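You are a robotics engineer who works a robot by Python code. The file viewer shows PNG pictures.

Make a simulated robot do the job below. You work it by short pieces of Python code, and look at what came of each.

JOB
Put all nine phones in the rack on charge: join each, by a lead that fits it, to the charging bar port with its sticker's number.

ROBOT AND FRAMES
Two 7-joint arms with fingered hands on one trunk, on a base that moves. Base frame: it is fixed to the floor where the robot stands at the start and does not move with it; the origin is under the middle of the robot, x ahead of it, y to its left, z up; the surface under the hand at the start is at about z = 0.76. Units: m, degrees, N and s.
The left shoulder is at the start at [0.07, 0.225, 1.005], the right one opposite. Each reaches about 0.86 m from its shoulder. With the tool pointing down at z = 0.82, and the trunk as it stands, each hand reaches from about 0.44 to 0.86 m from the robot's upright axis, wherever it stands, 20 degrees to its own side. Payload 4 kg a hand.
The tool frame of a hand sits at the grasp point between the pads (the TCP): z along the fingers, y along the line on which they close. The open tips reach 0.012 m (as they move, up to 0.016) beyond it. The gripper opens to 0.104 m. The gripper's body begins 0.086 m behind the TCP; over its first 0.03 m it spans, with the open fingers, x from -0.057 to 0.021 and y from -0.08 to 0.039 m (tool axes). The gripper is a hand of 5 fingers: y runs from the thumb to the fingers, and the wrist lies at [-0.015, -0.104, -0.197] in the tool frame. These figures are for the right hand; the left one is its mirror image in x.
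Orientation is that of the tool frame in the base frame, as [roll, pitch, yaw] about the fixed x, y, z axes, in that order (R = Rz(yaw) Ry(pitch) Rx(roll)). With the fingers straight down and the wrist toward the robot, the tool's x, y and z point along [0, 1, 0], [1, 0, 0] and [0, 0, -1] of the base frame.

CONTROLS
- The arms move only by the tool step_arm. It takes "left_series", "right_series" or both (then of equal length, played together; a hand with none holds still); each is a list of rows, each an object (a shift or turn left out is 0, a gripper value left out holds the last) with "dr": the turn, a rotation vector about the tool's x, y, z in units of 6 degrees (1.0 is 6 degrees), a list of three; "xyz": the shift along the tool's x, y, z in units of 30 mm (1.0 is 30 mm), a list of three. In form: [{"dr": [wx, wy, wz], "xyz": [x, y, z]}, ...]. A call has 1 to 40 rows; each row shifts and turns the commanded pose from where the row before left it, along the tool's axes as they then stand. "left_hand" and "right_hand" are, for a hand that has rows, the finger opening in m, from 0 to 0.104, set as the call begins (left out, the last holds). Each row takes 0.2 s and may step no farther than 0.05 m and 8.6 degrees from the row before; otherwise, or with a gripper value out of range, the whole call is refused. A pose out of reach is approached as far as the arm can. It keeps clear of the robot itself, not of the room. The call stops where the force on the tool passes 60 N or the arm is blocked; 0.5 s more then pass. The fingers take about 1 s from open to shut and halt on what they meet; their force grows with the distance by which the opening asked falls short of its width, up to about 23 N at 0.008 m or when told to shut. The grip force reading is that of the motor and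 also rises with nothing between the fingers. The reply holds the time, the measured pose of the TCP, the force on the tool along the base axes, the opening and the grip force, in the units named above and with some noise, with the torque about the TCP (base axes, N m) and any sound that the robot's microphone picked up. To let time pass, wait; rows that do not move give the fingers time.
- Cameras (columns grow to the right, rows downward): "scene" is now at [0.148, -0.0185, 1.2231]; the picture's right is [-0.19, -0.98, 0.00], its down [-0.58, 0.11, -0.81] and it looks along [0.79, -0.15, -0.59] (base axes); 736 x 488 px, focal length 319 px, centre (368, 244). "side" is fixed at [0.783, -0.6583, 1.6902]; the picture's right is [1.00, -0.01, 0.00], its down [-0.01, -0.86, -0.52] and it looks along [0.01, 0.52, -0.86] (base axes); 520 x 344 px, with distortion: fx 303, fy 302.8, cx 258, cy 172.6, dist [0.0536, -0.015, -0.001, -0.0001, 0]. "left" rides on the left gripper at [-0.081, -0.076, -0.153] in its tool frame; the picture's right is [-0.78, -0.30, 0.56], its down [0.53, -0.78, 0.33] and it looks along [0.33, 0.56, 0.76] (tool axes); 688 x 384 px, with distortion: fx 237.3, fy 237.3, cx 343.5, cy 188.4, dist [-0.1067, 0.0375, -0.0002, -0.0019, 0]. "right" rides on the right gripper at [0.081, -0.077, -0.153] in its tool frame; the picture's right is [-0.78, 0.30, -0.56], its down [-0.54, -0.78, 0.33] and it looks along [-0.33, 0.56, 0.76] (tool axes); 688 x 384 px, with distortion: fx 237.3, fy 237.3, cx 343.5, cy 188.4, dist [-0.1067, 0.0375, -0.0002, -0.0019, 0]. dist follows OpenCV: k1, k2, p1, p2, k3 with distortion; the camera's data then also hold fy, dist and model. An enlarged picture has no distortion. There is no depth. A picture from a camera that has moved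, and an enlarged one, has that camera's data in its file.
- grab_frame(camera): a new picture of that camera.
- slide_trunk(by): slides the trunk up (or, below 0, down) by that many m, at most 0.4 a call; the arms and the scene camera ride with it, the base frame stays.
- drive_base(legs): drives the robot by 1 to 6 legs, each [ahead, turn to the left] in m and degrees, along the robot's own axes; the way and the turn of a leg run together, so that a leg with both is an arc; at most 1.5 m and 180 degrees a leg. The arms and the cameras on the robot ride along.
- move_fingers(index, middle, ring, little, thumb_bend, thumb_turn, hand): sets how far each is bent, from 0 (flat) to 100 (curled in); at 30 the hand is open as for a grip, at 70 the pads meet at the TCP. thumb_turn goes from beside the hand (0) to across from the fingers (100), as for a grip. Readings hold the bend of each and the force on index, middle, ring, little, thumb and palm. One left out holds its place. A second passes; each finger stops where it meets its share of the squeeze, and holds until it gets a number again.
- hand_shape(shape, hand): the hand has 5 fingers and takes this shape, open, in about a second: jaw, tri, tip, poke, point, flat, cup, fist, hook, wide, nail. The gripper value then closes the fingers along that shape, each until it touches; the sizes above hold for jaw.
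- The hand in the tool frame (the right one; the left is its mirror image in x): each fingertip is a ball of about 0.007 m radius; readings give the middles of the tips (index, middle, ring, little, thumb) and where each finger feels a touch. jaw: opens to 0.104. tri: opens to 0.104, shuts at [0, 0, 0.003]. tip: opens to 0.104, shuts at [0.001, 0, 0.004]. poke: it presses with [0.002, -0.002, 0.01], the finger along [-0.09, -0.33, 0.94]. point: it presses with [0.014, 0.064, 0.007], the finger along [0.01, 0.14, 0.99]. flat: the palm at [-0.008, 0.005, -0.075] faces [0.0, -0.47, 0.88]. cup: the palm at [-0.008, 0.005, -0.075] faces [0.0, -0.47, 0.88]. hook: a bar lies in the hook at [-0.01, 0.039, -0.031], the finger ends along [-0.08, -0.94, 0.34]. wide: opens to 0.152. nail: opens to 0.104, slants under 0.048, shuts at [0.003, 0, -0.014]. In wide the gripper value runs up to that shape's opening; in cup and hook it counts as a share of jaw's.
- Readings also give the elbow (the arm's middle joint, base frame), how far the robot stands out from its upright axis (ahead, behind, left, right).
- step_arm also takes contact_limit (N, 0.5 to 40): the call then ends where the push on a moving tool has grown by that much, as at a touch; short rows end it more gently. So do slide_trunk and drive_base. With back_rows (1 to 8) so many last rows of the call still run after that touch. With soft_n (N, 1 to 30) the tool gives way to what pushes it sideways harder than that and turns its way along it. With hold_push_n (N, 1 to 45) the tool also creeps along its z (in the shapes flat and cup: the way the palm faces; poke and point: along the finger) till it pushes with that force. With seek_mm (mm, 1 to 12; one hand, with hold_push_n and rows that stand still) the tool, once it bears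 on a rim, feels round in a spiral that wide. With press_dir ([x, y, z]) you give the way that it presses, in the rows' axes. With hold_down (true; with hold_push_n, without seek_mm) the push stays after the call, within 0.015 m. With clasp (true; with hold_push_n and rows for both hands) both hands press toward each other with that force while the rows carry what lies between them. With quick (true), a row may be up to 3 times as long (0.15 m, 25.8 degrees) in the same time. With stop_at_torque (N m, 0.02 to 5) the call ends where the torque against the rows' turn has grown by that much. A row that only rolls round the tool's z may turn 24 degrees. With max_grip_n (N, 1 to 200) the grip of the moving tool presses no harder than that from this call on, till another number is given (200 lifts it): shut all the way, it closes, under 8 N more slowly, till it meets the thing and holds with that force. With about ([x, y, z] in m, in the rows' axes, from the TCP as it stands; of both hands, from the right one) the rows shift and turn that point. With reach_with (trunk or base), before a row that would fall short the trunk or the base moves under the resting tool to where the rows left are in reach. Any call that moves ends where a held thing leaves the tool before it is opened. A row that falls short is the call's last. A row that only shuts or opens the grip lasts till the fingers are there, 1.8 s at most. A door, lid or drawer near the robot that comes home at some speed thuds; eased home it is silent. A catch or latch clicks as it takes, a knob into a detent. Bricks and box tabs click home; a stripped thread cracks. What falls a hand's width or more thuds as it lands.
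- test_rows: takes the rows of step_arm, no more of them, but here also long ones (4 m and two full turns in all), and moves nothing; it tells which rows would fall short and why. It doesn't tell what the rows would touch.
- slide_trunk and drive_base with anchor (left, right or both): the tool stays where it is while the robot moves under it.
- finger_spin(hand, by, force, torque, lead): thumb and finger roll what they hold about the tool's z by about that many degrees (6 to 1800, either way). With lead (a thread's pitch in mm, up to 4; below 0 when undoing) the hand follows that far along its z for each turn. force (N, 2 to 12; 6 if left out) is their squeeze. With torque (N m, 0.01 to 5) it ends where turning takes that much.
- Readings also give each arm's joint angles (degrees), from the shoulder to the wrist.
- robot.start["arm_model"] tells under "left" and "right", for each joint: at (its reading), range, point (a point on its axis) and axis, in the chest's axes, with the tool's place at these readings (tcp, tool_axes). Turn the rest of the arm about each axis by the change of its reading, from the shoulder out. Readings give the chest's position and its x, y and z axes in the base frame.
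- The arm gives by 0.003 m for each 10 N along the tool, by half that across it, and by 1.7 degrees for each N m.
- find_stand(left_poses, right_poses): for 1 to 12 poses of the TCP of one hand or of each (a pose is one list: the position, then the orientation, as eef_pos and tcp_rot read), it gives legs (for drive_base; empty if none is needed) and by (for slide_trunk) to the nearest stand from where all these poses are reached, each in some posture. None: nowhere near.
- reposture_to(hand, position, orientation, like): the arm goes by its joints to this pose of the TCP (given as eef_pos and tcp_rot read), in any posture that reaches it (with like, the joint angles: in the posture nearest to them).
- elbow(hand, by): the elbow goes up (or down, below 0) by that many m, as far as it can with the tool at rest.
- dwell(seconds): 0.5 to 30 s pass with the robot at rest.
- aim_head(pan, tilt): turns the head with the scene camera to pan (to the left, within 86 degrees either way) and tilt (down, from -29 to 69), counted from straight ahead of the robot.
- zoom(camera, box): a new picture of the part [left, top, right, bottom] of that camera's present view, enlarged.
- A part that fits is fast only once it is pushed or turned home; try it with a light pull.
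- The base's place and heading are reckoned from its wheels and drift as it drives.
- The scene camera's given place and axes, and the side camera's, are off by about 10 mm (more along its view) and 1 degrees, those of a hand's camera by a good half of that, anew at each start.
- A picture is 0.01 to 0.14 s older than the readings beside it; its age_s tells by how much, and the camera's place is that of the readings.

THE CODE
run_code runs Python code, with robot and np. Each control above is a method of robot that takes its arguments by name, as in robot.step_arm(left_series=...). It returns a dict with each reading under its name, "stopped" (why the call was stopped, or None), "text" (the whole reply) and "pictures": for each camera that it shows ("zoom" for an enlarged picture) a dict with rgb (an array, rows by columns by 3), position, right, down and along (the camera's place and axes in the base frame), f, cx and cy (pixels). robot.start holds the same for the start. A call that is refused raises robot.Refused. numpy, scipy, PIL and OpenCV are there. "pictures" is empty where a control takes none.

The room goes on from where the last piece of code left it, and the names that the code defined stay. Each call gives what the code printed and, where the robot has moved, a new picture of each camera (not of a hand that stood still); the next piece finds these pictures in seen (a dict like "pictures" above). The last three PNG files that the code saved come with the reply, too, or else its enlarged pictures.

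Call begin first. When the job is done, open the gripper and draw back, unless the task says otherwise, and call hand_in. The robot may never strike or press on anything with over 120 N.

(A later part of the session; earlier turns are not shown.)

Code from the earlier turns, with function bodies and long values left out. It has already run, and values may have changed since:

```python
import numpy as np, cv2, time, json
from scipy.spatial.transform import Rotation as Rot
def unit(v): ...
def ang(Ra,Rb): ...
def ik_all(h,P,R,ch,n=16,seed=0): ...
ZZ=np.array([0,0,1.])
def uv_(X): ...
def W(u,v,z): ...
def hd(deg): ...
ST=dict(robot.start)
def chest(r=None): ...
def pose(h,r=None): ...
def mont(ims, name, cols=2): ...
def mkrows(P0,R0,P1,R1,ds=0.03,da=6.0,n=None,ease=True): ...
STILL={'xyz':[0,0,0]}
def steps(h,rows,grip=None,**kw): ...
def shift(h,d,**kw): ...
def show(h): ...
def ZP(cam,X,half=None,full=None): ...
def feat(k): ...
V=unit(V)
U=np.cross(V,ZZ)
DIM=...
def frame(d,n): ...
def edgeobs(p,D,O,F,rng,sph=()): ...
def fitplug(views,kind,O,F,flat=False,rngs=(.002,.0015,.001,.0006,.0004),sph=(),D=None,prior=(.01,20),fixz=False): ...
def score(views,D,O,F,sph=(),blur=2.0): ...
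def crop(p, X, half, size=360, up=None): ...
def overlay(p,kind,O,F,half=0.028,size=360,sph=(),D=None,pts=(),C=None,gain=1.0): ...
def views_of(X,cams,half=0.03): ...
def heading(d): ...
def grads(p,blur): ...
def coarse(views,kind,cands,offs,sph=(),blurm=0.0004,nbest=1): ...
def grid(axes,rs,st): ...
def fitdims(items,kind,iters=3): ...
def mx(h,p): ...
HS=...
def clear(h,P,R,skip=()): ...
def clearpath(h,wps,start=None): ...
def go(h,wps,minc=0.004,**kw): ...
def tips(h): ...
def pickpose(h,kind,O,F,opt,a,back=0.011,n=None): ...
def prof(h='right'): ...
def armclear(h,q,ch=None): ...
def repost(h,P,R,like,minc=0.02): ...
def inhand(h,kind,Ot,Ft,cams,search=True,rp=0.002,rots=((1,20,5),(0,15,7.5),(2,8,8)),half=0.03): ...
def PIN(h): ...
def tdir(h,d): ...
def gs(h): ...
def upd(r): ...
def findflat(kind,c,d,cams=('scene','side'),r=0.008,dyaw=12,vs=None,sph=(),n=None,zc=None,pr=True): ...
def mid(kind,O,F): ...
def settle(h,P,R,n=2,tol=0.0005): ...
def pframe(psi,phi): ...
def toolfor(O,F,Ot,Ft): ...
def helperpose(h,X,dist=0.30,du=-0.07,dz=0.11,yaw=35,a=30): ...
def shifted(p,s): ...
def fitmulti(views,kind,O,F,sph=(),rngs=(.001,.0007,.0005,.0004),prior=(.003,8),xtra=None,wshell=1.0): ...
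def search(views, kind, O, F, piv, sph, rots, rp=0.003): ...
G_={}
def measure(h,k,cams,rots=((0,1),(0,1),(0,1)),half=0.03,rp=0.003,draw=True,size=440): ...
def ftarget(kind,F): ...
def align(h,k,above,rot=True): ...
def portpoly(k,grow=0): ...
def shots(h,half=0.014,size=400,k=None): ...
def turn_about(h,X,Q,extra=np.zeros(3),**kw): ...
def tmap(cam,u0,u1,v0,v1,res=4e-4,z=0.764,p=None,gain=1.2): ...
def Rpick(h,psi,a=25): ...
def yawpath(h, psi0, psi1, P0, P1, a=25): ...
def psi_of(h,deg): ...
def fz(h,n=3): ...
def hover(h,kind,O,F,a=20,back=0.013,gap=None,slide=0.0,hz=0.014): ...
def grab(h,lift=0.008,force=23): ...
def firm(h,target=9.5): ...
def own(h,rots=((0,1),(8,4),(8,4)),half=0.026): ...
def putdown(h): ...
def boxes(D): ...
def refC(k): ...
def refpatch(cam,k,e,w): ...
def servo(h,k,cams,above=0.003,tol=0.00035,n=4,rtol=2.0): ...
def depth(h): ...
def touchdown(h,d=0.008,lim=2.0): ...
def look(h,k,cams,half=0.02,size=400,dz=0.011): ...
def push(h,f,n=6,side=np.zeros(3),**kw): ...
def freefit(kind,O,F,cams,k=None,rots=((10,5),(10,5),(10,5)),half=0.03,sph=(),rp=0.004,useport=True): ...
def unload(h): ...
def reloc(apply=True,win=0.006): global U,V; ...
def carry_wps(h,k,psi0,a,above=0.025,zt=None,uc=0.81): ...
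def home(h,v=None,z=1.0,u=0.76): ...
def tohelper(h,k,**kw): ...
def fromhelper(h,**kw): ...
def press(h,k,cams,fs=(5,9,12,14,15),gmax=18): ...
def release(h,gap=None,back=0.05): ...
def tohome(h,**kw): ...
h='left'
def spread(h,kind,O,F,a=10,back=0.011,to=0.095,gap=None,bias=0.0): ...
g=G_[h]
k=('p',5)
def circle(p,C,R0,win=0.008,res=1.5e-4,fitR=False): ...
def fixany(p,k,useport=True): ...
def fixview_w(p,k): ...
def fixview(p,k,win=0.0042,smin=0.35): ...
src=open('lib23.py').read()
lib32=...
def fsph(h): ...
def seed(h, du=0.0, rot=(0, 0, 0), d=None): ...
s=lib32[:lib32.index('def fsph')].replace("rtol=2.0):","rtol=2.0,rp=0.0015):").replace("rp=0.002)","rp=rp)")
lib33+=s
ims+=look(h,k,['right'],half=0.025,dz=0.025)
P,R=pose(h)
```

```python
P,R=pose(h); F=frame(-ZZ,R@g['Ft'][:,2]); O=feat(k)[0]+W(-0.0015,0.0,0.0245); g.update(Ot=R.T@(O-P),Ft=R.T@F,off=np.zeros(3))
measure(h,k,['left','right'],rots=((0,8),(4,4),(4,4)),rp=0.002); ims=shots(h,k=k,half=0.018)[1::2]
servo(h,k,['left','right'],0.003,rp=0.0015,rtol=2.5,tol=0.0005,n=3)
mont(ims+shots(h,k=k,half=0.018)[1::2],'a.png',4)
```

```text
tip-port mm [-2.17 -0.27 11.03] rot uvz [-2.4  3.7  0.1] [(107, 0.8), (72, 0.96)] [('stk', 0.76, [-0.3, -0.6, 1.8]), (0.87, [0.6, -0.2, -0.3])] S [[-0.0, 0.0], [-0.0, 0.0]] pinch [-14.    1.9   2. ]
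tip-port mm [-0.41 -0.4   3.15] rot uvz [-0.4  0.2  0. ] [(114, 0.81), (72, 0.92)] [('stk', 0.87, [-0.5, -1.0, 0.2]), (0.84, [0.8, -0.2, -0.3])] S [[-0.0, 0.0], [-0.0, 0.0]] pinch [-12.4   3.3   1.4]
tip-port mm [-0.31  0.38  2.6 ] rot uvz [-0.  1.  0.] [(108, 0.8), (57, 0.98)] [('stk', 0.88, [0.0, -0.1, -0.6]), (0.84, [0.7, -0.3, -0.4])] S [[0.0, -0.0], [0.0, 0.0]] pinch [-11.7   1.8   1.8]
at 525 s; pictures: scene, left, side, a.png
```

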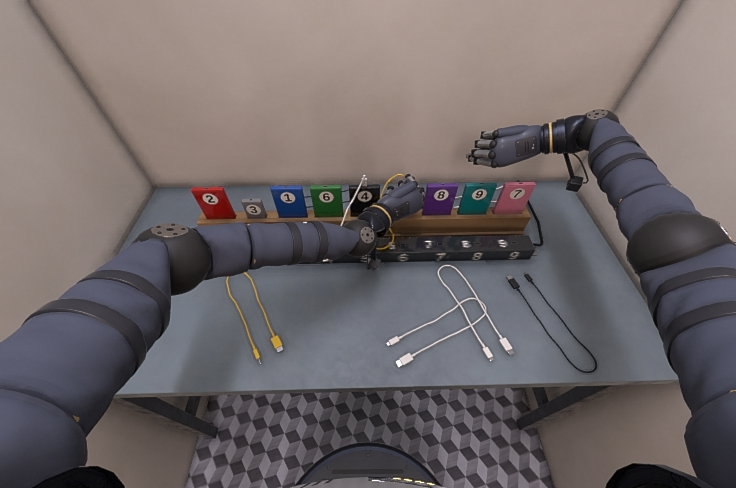

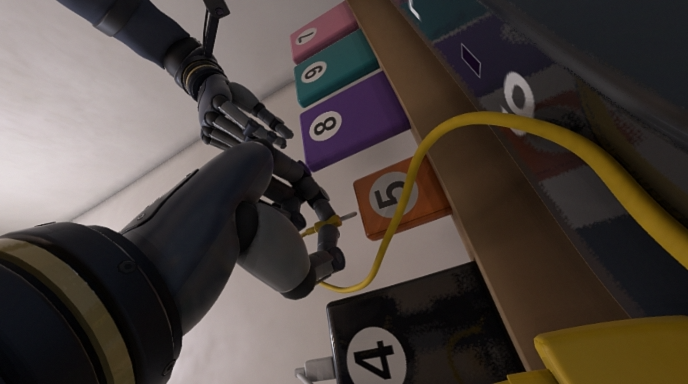

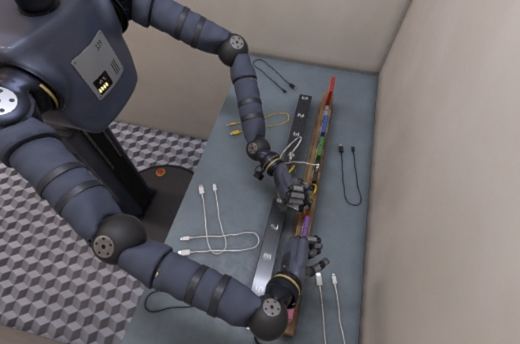

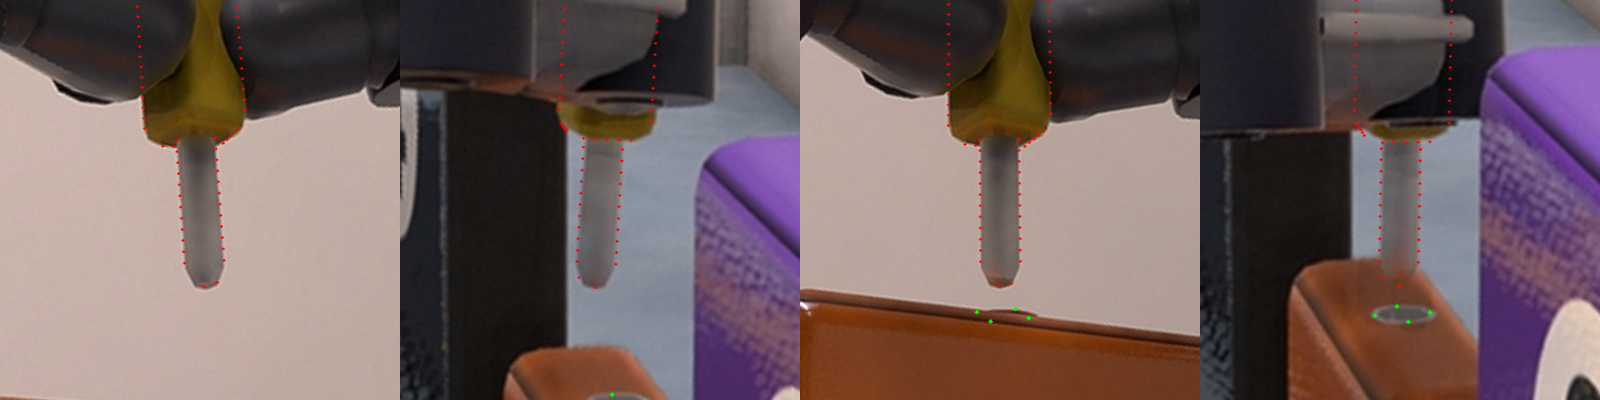

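```python
touchdown(h,0.014,2.5); ims=look(h,k,['left','right'],size=300)
g['gmin']=6
if depth(h)>2.2: ims+=press(h,k,['left'],fs=(4,7,10,12,14),gmax=14)
gs(h)
mont(ims,'a.png',4)
```

```text
touchdown True hand depth 5.3 heard None
push 4 hand depth 6.7 F [-0.1 -0.3  3. ] gap 0.0 grip 7.7 heard None
push 7 hand depth 11.1 F [ 0.3 -0.9  4.2] gap 0.0 grip 12.9 heard None
push 10 hand depth 12.6 F [-0.3 -0.1  8.6] gap 0.0 grip 14.0 heard None
push 12 hand depth 17.9 F [ 0.1 -0.1  9. ] gap 0.0 grip 13.9 heard snap
gap 0.0 motor 13.9 ff [12.9, 0.1, 0.0, 0.1, 14.3] tips [-0.004, 0.006, -0.0135] [0.0008, -0.0101, -0.0163] touch ([-0.0032, 0.0021, -0.0128], [-0.0008, -0.0048, -0.0153]) F [-0.3, -0.4, 11.0] z 0.8876
at 535 s; pictures: scene, left, side, a.png
```

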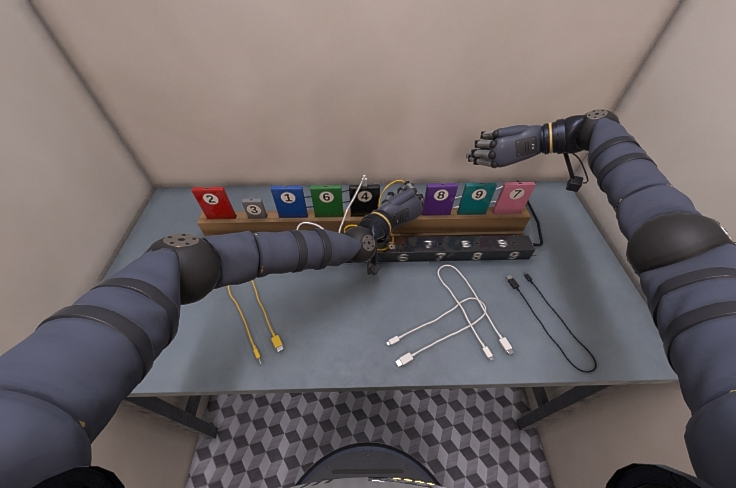

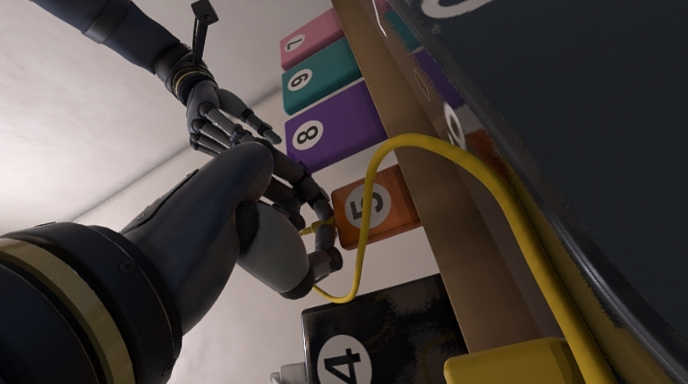

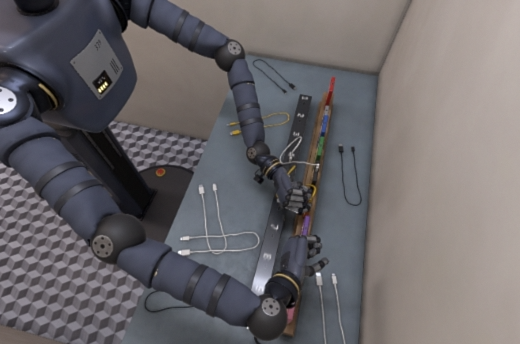

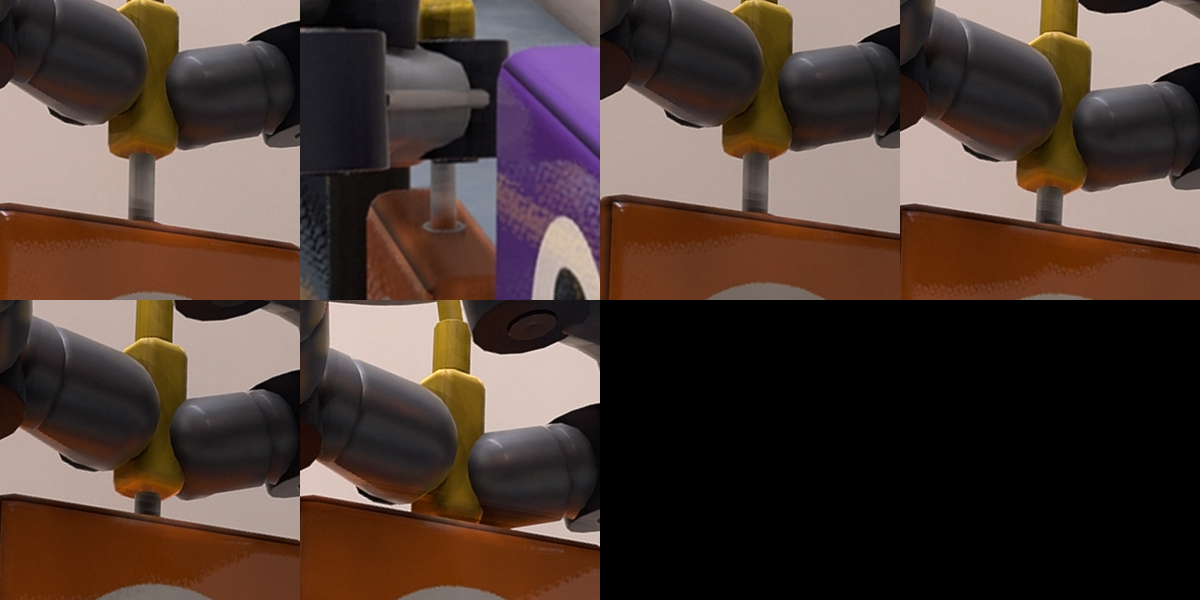

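```python
release(h,gap=0.017); ims=look(h,k,['left','right'],size=400)
fromhelper('right',v=-0.28)
tohome(h,v=0.30,z=1.0)
X=W(0.92,0.0,0.85)
mont(ims,'a.png',3); mont([crop(p,X,0.13,500)['rgb'] for p in views_of(X,['scene','side','left'],0.14)],'b.png',3)
```

```text
unloaded [ 0.1 -0.5  2. ]
at 557 s; pictures: scene, right, left, side, a.png, b.png
```

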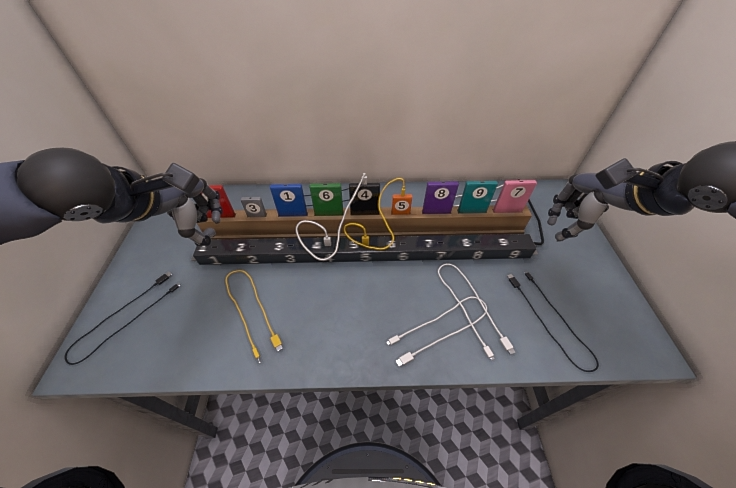

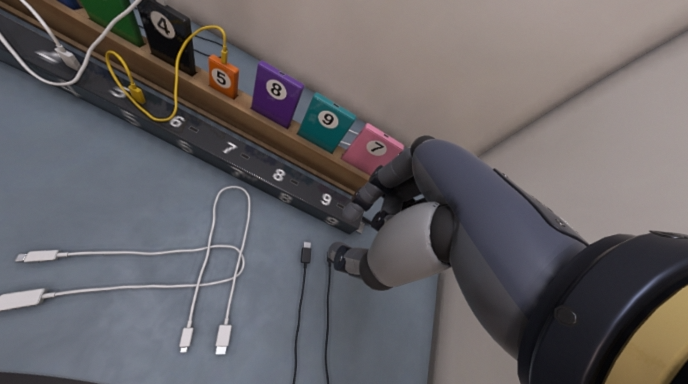

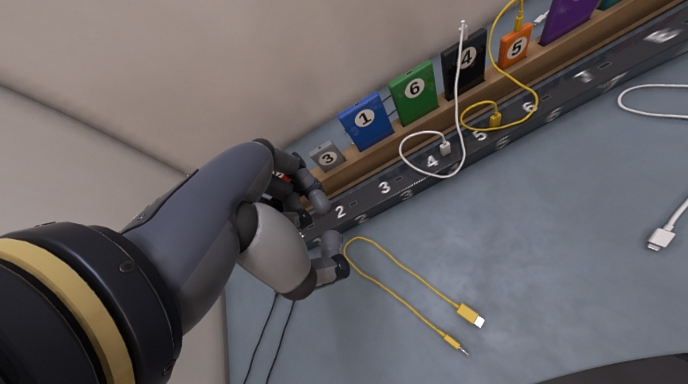

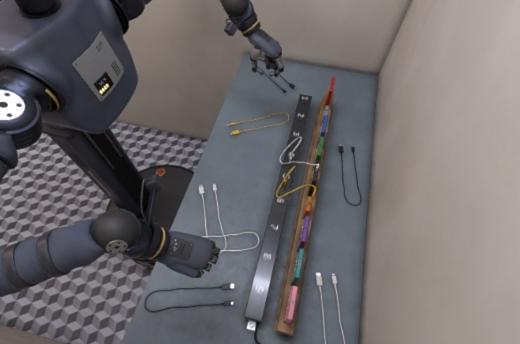

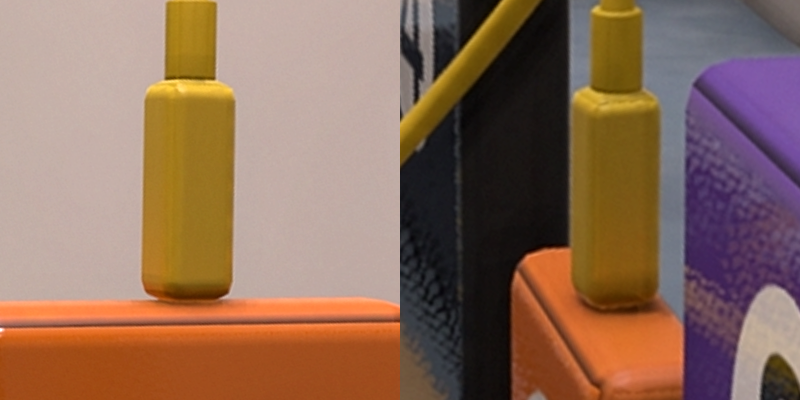

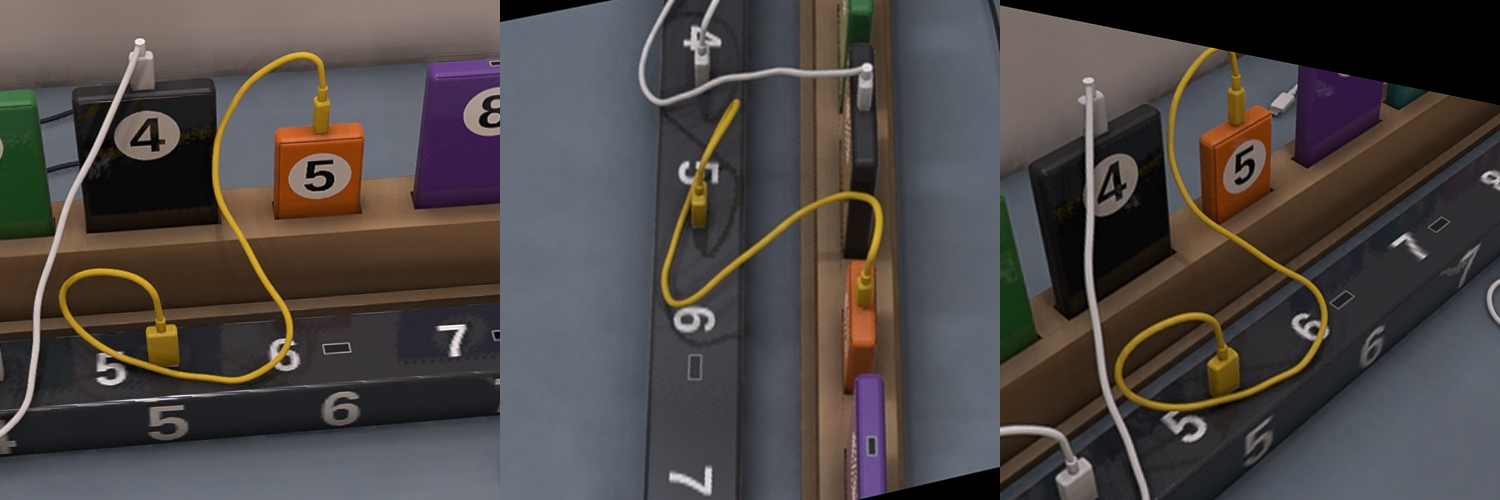

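```python
h='right'
O,F,vs=findflat('A',W(0.648,-0.238,0),hd(-163),cams=['scene'],r=0.004,dyaw=8)
P,R=pickpose(h,'A',O,F,'B',22,0.018); print([np.round(q) for q in ik_all(h,P,R,chest(),n=8)])
go(h,[(W(0.70,-0.24,0.93),Rpick(h,145,10)),(W(0.66,-0.235,0.88),Rpick(h,195,10))]); show(h)
O,F=spread(h,'A',O,F,to=0.085)
ims=hover(h,'A',O,F,a=22,back=0.018); show(h)
ims+=grab(h)
mont(ims,'a.png',4)
```

```text
A score 0.58 mid [ 0.647  -0.2379  0.7635] hd -161.4 [(235, 0.6)]
[array([ 30.,  45., -42.,  81., -89., 100., 100.]), array([ 86., -14., 134.,  81.,  72.,  85.,  18.]), array([ 25.,  40., -31.,  81., -96., 107., 100.]), array([  24.,   38.,  -28.,   81.,   82., -109.,  -80.]), array([ 82., -17., 128.,  81.,  77.,  89.,  16.]), array([  70.,  -23.,  108.,   81.,  -88., -103., -165.])]
right uvz [ 0.6603 -0.2355  0.8812] q [ 51.   66.4 -64.4 101.5 111.9 -81.7 -75.2] elbow [ 0.4606 -0.4704  1.1185] F [-0.1, -0.3, 0.0] gap 0.0193 ff [0.1, 0.0, 0.1, 0.0, 0.0, 0.1] chest z 1.2047
spread tip z [0.7699 0.7711] [0.1, 0.0, 0.0, 0.0, 0.3, 0.0]
A score 0.74 mid [ 0.6475 -0.2411  0.7635] hd -162.5 [(173, 0.84)]
right uvz [ 0.6494 -0.2409  0.7649] q [ 45.   52.9 -69.8  80.7 106.6 -86.  -82.6] elbow [ 0.5001 -0.4252  1.058 ] F [1.1, -0.8, -0.4] gap 0.0255 ff [0.1, 0.1, 0.0, 0.1, 0.1, 0.0] chest z 1.2048
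touch True tip z [0.7685 0.7701] [0.0, 0.0, 0.1, 0.1, 0.6, 0.1]
gap 0.0116 motor 4.8 ff [7.6, 0.0, 0.1, 0.0, 7.7] tips [0.0036, 0.0123, -0.0136] [0.0023, -0.0155, -0.0155] touch ([0.0005, 0.0084, -0.0103], [0.0023, -0.01, -0.0122]) F [1.5, -0.7, 3.6] z 0.7538
gap 0.011 motor 3.2 ff [4.4, 0.1, 0.0, 0.0, 4.5] tips [0.0036, 0.0123, -0.0136] [0.0026, -0.0152, -0.0153] touch ([0.0018, 0.0069, -0.0111], [0.0021, -0.0088, -0.0139]) F [-0.6, 0.4, -0.2] z 0.7618
max_grip 18.7 gap 0.0104 motor 8.9 ff [7.9, 0.1, 0.1, 0.0, 8.0] tips [0.0036, 0.0123, -0.0136] [0.0026, -0.0152, -0.0153] touch ([0.0012, 0.0068, -0.0101], [0.0015, -0.0097, -0.0119]) F [0.0, 0.2, 0.4] z 0.7616
own [(182, 0.96)] pinch [-20.5  -1.3   7.2] tilt a 25.6 skew 0.9 roll 1.4
at 588 s; pictures: scene, right, side, a.png
```

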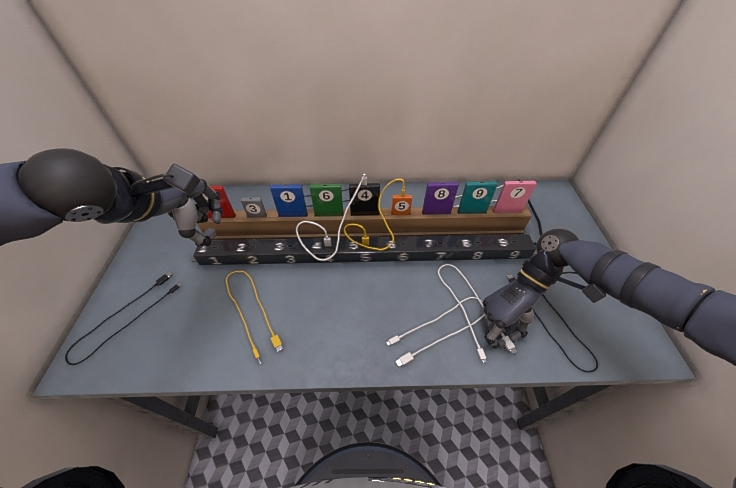

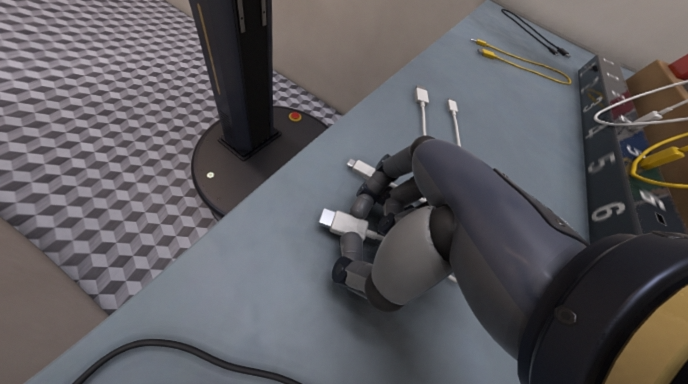

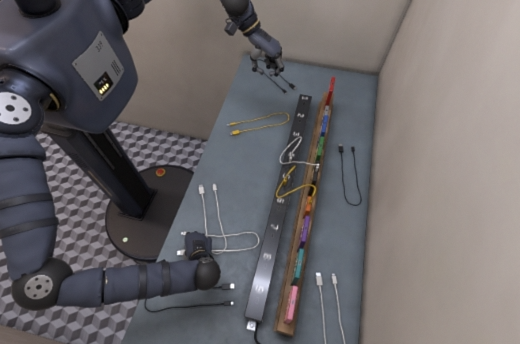

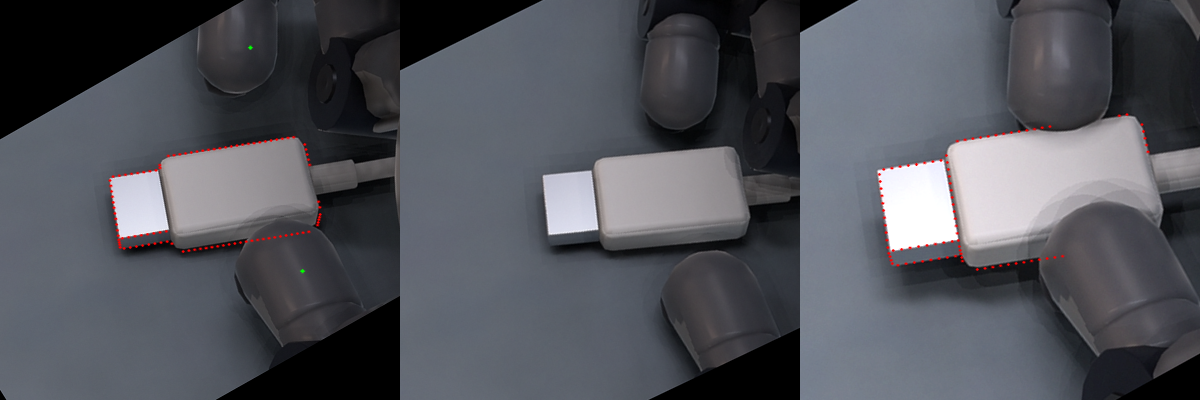

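```python
k=('b',6); g=G_[h]
w=carry_wps(h,k,197,23); w[-2]=(w[-2][0]-V*0.03,w[-2][1]); w.insert(-1,(w[-1][0]-V*0.03,w[-1][1]))
go(h,w,ds=0.02,da=5); show(h); gs(h)
tohelper('left',k,du=-0.02,dz=0.17,dist=0.36)
cams=['right','left','side']
measure(h,k,cams,rots=((8,8),(8,4),(8,4)),rp=0.004); ims=list(g['ims'])
mont(ims,'a.png',4)
```

```text
right uvz [ 0.8969 -0.042   0.8481] q [ 30.5  36.  -55.6  95.2  22.8 -15.5 -52.6] elbow [ 0.4953 -0.3568  0.974 ] F [0.2, 0.4, -0.2] gap 0.0103 ff [7.9, 0.0, 0.0, 0.0, 8.0, 0.0] chest z 1.2069
gap 0.0103 motor 8.5 ff [7.9, 0.0, 0.0, 0.0, 8.0] tips [0.0036, 0.0123, -0.0136] [0.0026, -0.0152, -0.0153] touch ([0.0011, 0.0068, -0.0096], [0.0016, -0.0093, -0.0126]) F [0.2, 0.4, -0.2] z 0.8481
helper [0.9743 0.1578 0.9621]
Traceback (most recent call last):
  File "code86", line 7, in <module>
    measure(h,k,cams,rots=((8,8),(8,4),(8,4)),rp=0.004); ims=list(g['ims'])
    ~~~~~~~^^^^^^^^^^^^^^^^^^^^^^^^^^^^^^^^^^^^^^^^^^^^
cv2.error: OpenCV(4.12.0) /io/opencv/modules/imgproc/src/templmatch.cpp:1179: error: (-215:Assertion failed) _img.size().height <= _templ.size().height && _img.size().width <= _templ.size().width in function 'matchTemplate'
at 602 s; pictures: scene, right, left, side, 1510_zoom.png, 1512_zoom.png, 1514_zoom.png
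```

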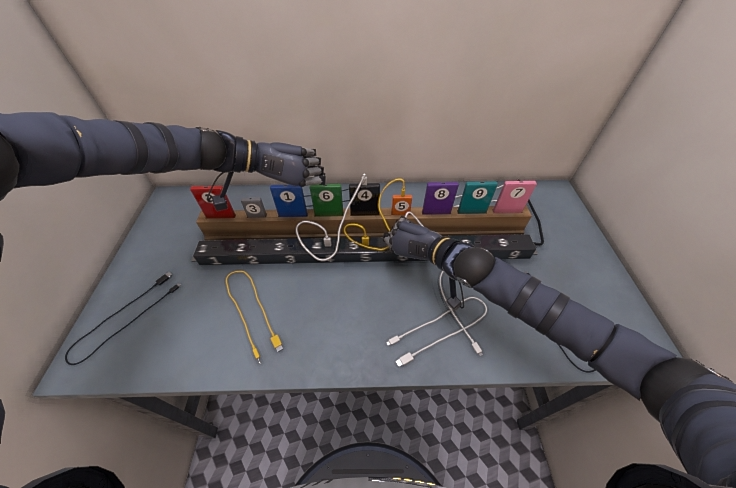

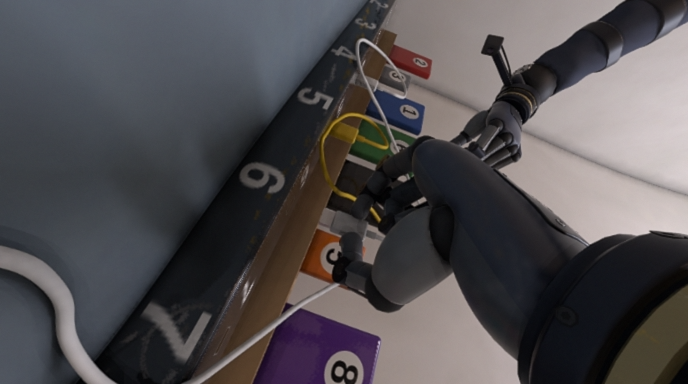

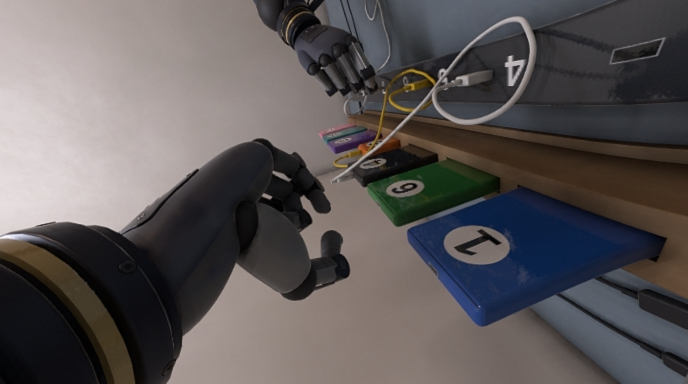

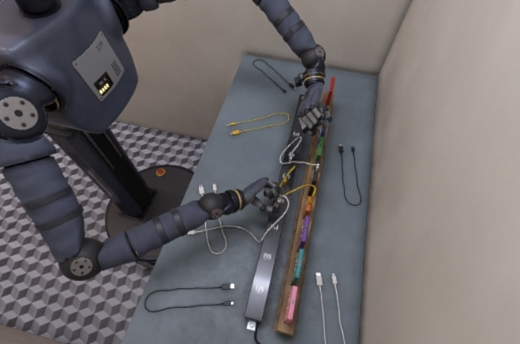

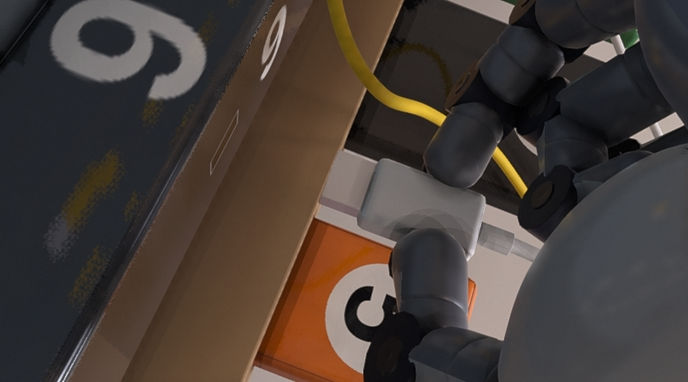

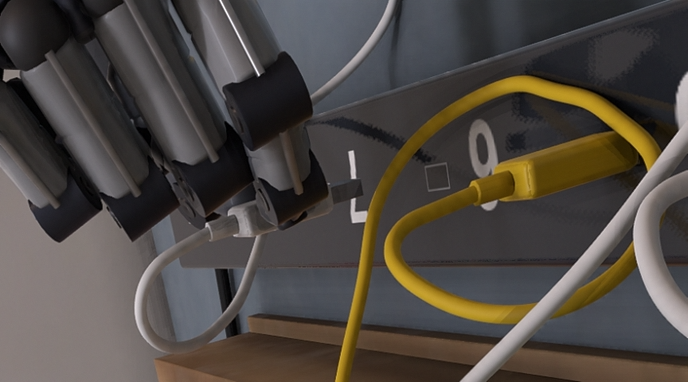

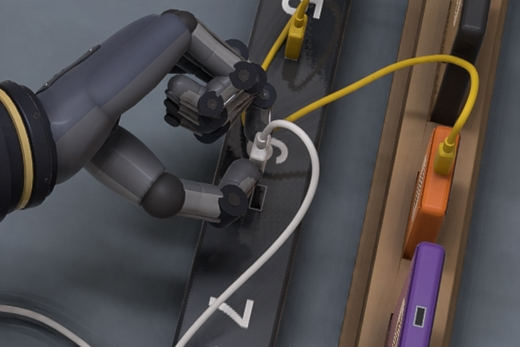

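```python
src=open('lib18.py').read(); s=src[src.index('def fixview'):src.index('def shots')].replace("half=0.012; n=240","half=0.016; n=320").replace("win=0.0028","win=0.0042")
open('lib34.py','w').write(s); exec(s)
measure(h,k,cams,rots=((8,8),(8,4),(8,4)),rp=0.004); ims=list(g['ims'])
mont(ims,'a.png',4)
```

```text
tip-port mm [-2.82  0.18 24.29] rot uvz [0.1 0.5 1.6] [(146, 0.82), (164, 0.79), (128, 0.54)] [(0.76, [-0.2, 0.3, -0.2]), (0.76, [-1.1, -0.2, 0.3]), (0.58, [0.1, 0.2, 0.1])] S [[0.0, 0.0], [0.0, 0.0], [-0.0, -0.0]] pinch [-19.4  -1.6   5.7]
at 602 s; pictures: a.png
```

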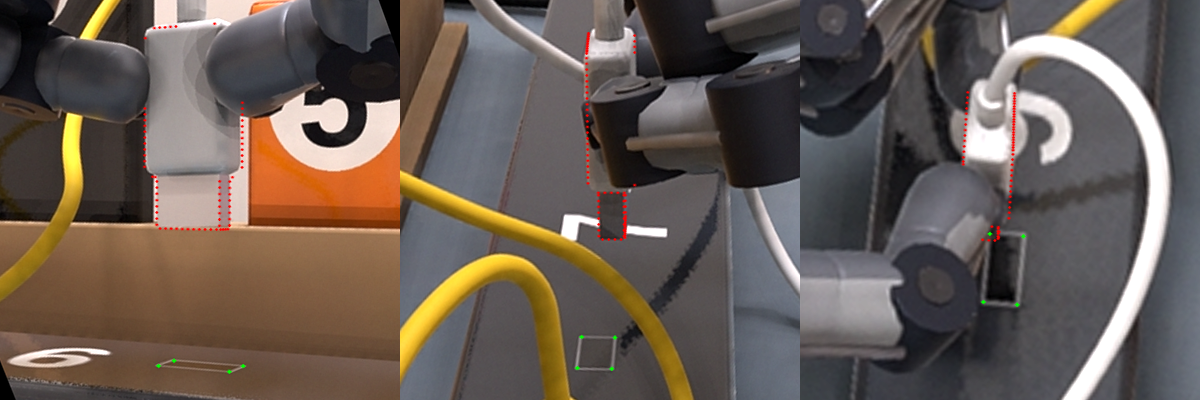

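```python
lib35=r'''
def finish(h,k,cams,gmin=13,gmax=18,fs=(5,9,12,13,14),above=0.004,rp=0.0015):
    g=G_[h]; servo(h,k,cams,above,rp=rp,tol=0.0004); ims=shots(h,k=k,size=300)[1::2]
    if not g['ok']: return ims
    touchdown(h,above+0.005,2.5); g['gmin']=gmin
    if depth(h)>0.8: ims+=press(h,k,cams,fs=fs,gmax=gmax)
    gs(h); return ims
'''
open('lib35.py','w').write(lib35); exec(lib35)
ims=finish(h,k,['right','left'])
mont(ims,'a.png',4)
```

```text
tip-port mm [0.48 2.44 3.62] rot uvz [ 1.5 -2.1 -0.9] [(169, 0.93), (151, 0.5)] [('ref', 0.94, [-0.5, 0.9, -1.0]), (0.59, [-1.3, -0.3, 0.5])] S [[0.0, 0.0], [0.0, 0.0]] pinch [-17.5  -1.    5.1]
tip-port mm [-0.39 -1.32  4.49] rot uvz [-1.   1.8 -0.1] [(138, 0.99), (146, 0.58)] [(0.69, [-0.7, 1.3, -0.2]), (0.61, [-1.3, -0.3, 0.5])] S [[-0.0, 0.0], [-0.0, -0.0]] pinch [-18.   -1.8   5.8]
tip-port mm [-1.   -1.25  3.47] rot uvz [-0.4  1.9 -0.3] [(140, 0.93), (157, 0.8)] [('ref', 0.97, [-0.1, 0.1, -0.1]), (0.6, [-1.3, -0.3, 0.5])] S [[0.0, 0.0], [0.0, 0.0]] pinch [-17.4  -0.6   4.8]
tip-port mm [0.23 0.9  4.22] rot uvz [-0.4  1.9 -0.7] [(148, 0.89), (136, 0.72)] [('ref', 0.96, [-0.4, 0.8, -0.6]), (0.57, [-1.3, -0.3, 0.5])] S [[-0.0, -0.0], [-0.0, 0.0]] pinch [-17.6  -2.1   5.1]
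NOT CONVERGED
at 606 s; pictures: scene, right, side, a.png
```

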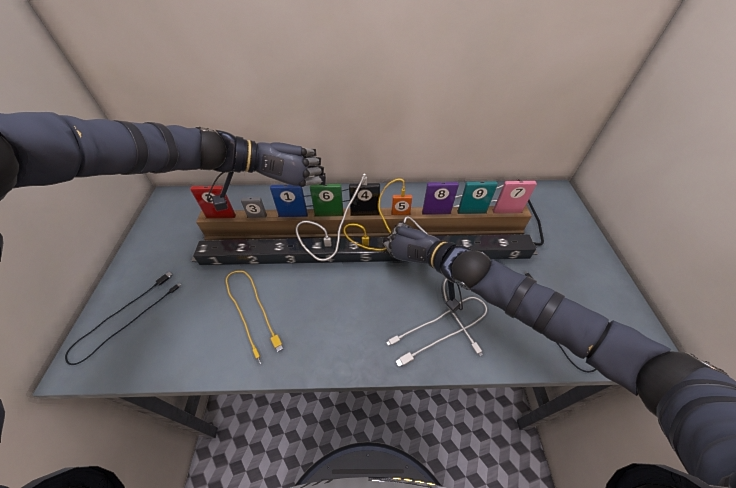

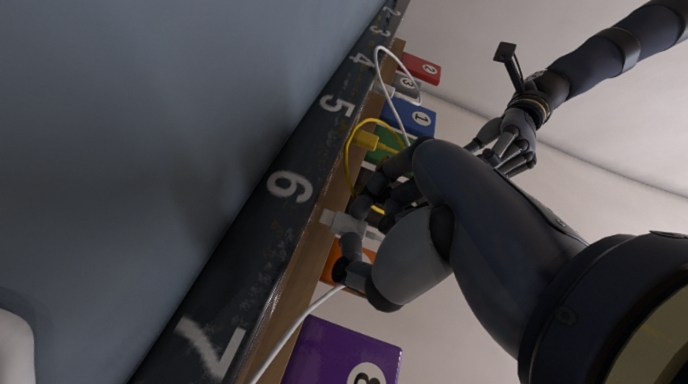

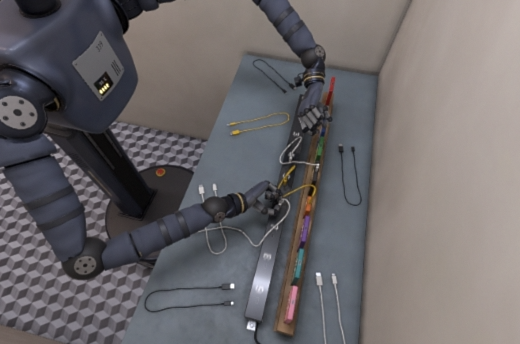

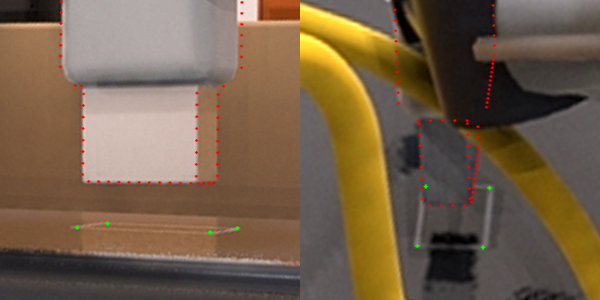

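```python
lib36=r'''
def servo(h,k,cams,above=0.003,tol=0.0004,n=6,rtol=2.6,rp=0.0015):
    g=G_[h]; C=feat(k)[0]; ls=DIM[g['kind']]['ls']
    for i in range(n):
        w=np.degrees(Rot.from_matrix(g['F']@ftarget(g['kind'],g['F']).T).magnitude()); e=g['O']+g['F'][:,0]*ls-C; P0,R0=pose(h)
        if w<=rtol and np.hypot(e[0],e[1])<0.002 and abs(e[2]-above)<0.002: P,R=P0-0.55*np.array([e[0],e[1],0]),R0
        else: P,R=align(h,k,above,rot=w>rtol)
        if ang(R0,R)>15 or np.linalg.norm(P-P0)>0.05: raise RuntimeError('large correction')
        if clear(h,P,R)[0]<0.001: raise RuntimeError('clear %s'%(clear(h,P,R),))
        r=steps(h,mkrows(P0,R0,P,R,0.008,4)+[STILL]*2)
        if r['stopped']: raise RuntimeError('stopped')
        big=np.linalg.norm(P-P0)>0.006 or ang(R0,R)>2
        e,w=measure(h,k,cams,rots=((0,4),(4,4),(8,4)) if big else ((0,4),(0,4),(4,4)),draw=False,rp=rp*(1.5 if big else 1))
        if np.hypot(e[0],e[1])<tol and np.degrees(np.linalg.norm(w))<rtol*1.4: break
    g['ok']=bool(np.hypot(e[0],e[1])<max(tol,0.0006) and np.degrees(np.linalg.norm(w))<5)
    if not g['ok']: print('NOT CONVERGED')
    g['z0']=pose(h)[0][2]-e[2]
    return e,w
'''
open('lib36.py','w').write(lib36); exec(lib36)
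ims=finish(h,k,['right','left'])
mont(ims,'a.png',4)
```

```text
tip-port mm [ 0.27 -0.1   4.01] rot uvz [-0.3  1.9 -0.4] [(160, 0.88), (137, 0.74)] [('ref', 0.94, [-1.1, 1.8, -1.5]), (0.61, [-1.2, -0.3, 0.5])] S [[0.0, -0.0], [-0.0, 0.0]] pinch [-19.2  -3.1   5.1]
touchdown True hand depth 3.6 heard None
push 5 hand depth 5.1 F [-0.2  0.7  3.6] gap 0.0085 grip 12.4 heard None
push 9 hand depth 7.3 F [-0.6  1.2  7. ] gap 0.0078 grip 17.3 heard None
push 12 hand depth 10.8 F [-1.6 -0.6 10.3] gap 0.0078 grip 18.3 heard None
push 13 hand depth 11.1 F [-0.8 -0.8 12.7] gap 0.0078 grip 17.7 heard None
push 14 hand depth 13.2 F [-0.8  0.  12.4] gap 0.0085 grip 18.0 heard None
gap 0.0085 motor 18.0 ff [17.6, 0.1, 0.0, 0.0, 20.5] tips [0.0029, 0.0107, -0.0119] [-0.0013, -0.0136, -0.0162] touch ([0.0012, 0.0073, -0.0103], [-0.0017, -0.0082, -0.0114]) F [-0.5, 0.1, 12.2] z 0.8115
at 618 s; pictures: scene, right, side, a.png
```

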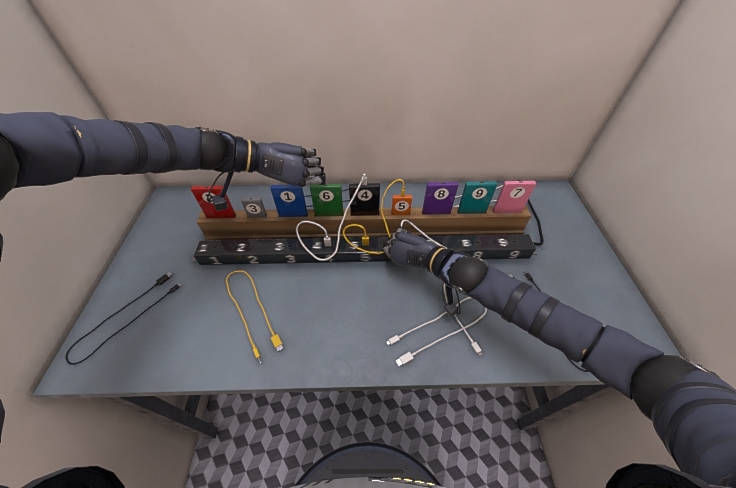

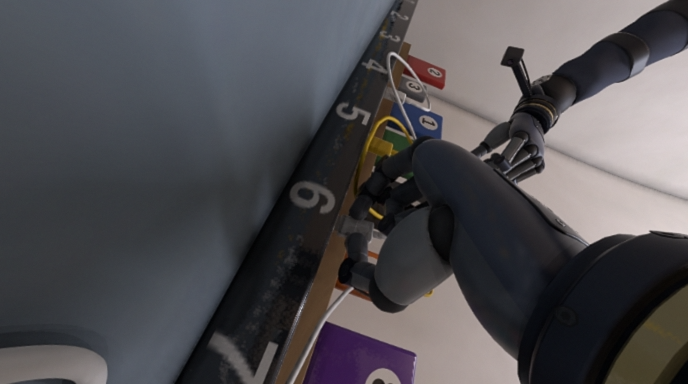

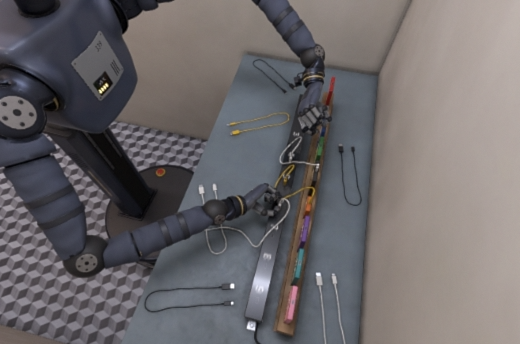

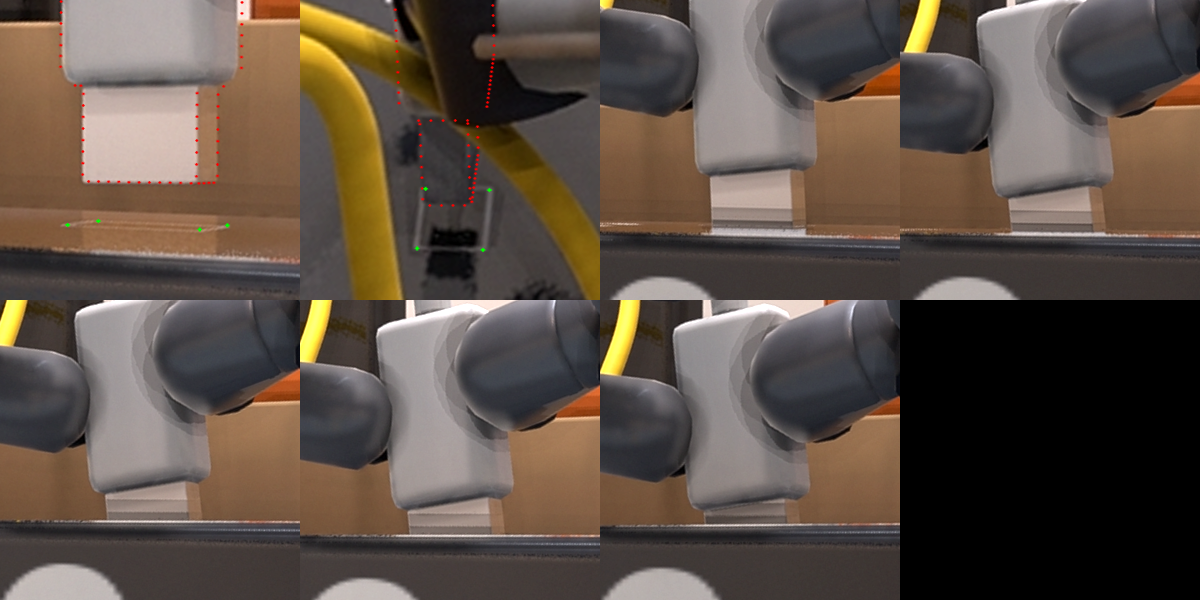

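```python
lib37=r'''
def regrip(h,k,out,back=0.016,deep=0.001):
    g=G_[h]; C=feat(k)[0]; D=DIM[g['kind']]
    unload(h); steps(h,[STILL]*4,grip=D['W']+0.009)
    for it in range(2):
        p=ZP(h,C+ZZ*0.01,0.03); q=fixany(p,k,useport=False); off=q['position']-p['position']
        t=tips(h)[[0,4]].mean(0)+off; tg=C+ZZ*(out+back)-U*deep; print('regrip',q['fx'],np.round(uv_(tg-t)*1000,1))
        if it==0 or np.linalg.norm(tg-t)>0.0012: shift(h,(tg-t)*(1 if it==0 else 0.6),ds=0.003); steps(h,[STILL])
    ims=look(h,k,[h],size=300)
    steps(h,[STILL]*5,grip=0.0,max_grip_n=6); gs(h); g['z0']=pose(h)[0][2]+(D['ls']-out)
    return ims+look(h,k,[h],size=300)
'''
open('lib37.py','w').write(lib37); exec(lib37)
ims=regrip(h,k,0.0025)
g['gmin']=10
ims+=press(h,k,['right'],fs=(6,10,12,14),gmax=15); gs(h)
mont(ims,'a.png',4)
```

```text
unloaded [-0.4  1.3  2.6]
regrip ('ref', 0.96, [-1.0, 1.9, -0.7]) [ 5.1 -2.6  2. ]
regrip ('ref', 0.96, [-1.0, 1.8, -0.2]) [-0.5  0.7 -0.6]
gap 0.0133 motor 5.8 ff [4.8, 0.0, 0.0, 0.0, 3.8] tips [0.0031, 0.0139, -0.0141] [0.0026, -0.0128, -0.016] touch ([0.0029, 0.0091, -0.015], [0.0026, -0.0064, -0.0163]) F [1.0, 0.6, 0.6] z 0.8133
push 6 hand depth 6.9 F [-0.   0.1  4.4] gap 0.0125 grip 11.2 heard None
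push 10 hand depth 8.4 F [ 0.3 -0.1  8.5] gap 0.0122 grip 15.0 heard None
push 12 hand depth 10.3 F [-0.1 -0.5 11.1] gap 0.0122 grip 15.2 heard None
push 14 hand depth 12.5 F [ 0.5 -0.4 12.5] gap 0.0122 grip 15.2 heard snap
gap 0.0122 motor 15.2 ff [12.0, 0.0, 0.0, 0.1, 13.6] tips [0.0028, 0.0132, -0.014] [-0.0001, -0.0118, -0.0165] touch ([0.0027, 0.0093, -0.0144], [0.0015, -0.0068, -0.0147]) F [-0.2, -1.0, 14.3] z 0.8073
at 634 s; pictures: scene, right, side, a.png
```

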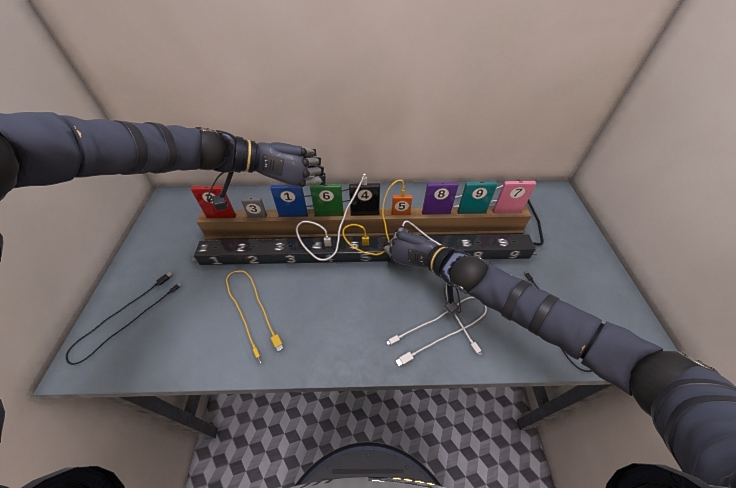

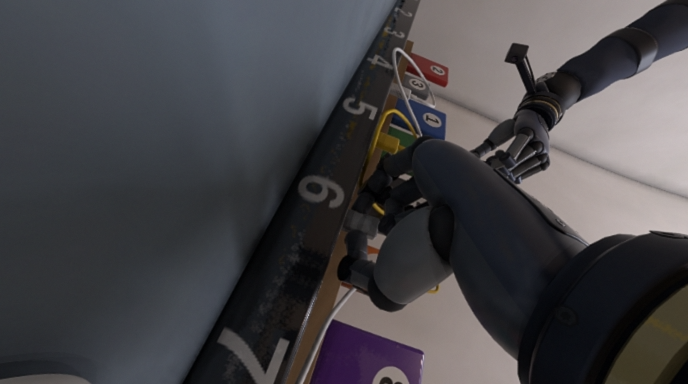

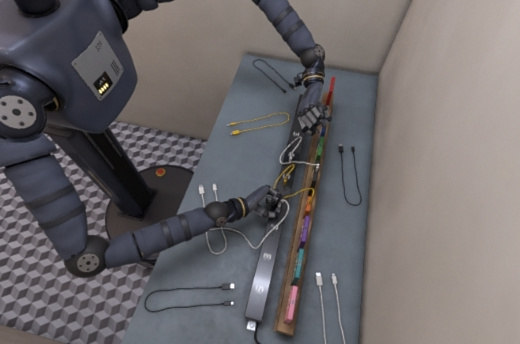

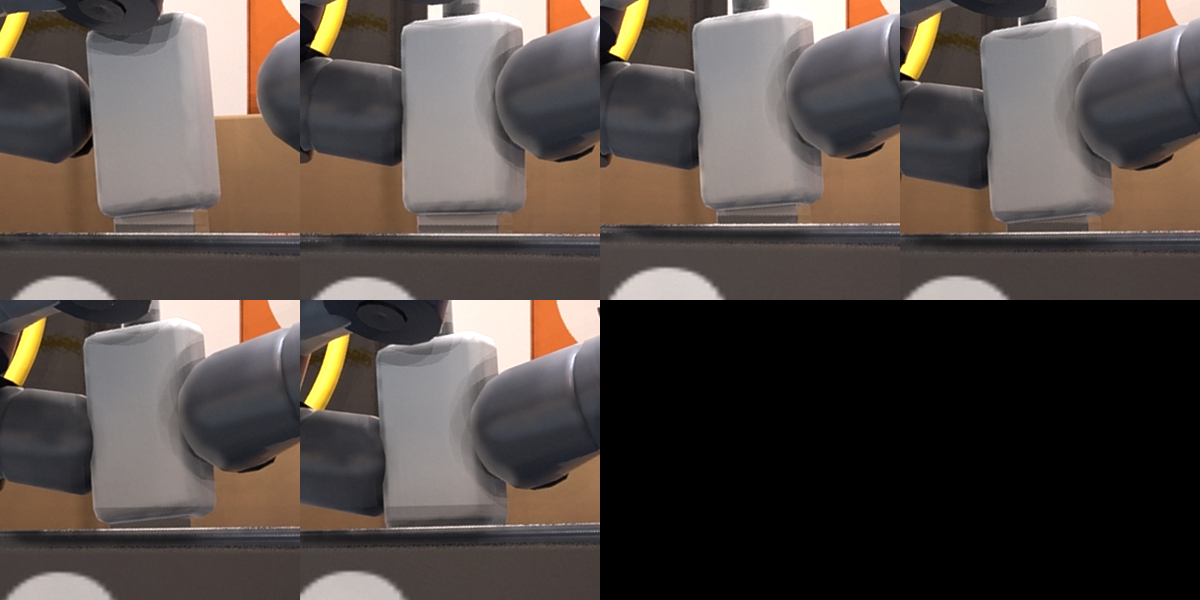

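```python
release(h); ims=look(h,k,['right'],size=400)
tohome(h,v=-0.33,z=1.02)
fromhelper('left',v=0.25,z=0.98)
mont(ims+[tmap('scene',0.60,0.86,-0.28,0.02,5e-4)],'a.png',3)
```

```text
unloaded [0.2 1.2 2.8]
at 657 s; pictures: scene, right, left, side, a.png
```

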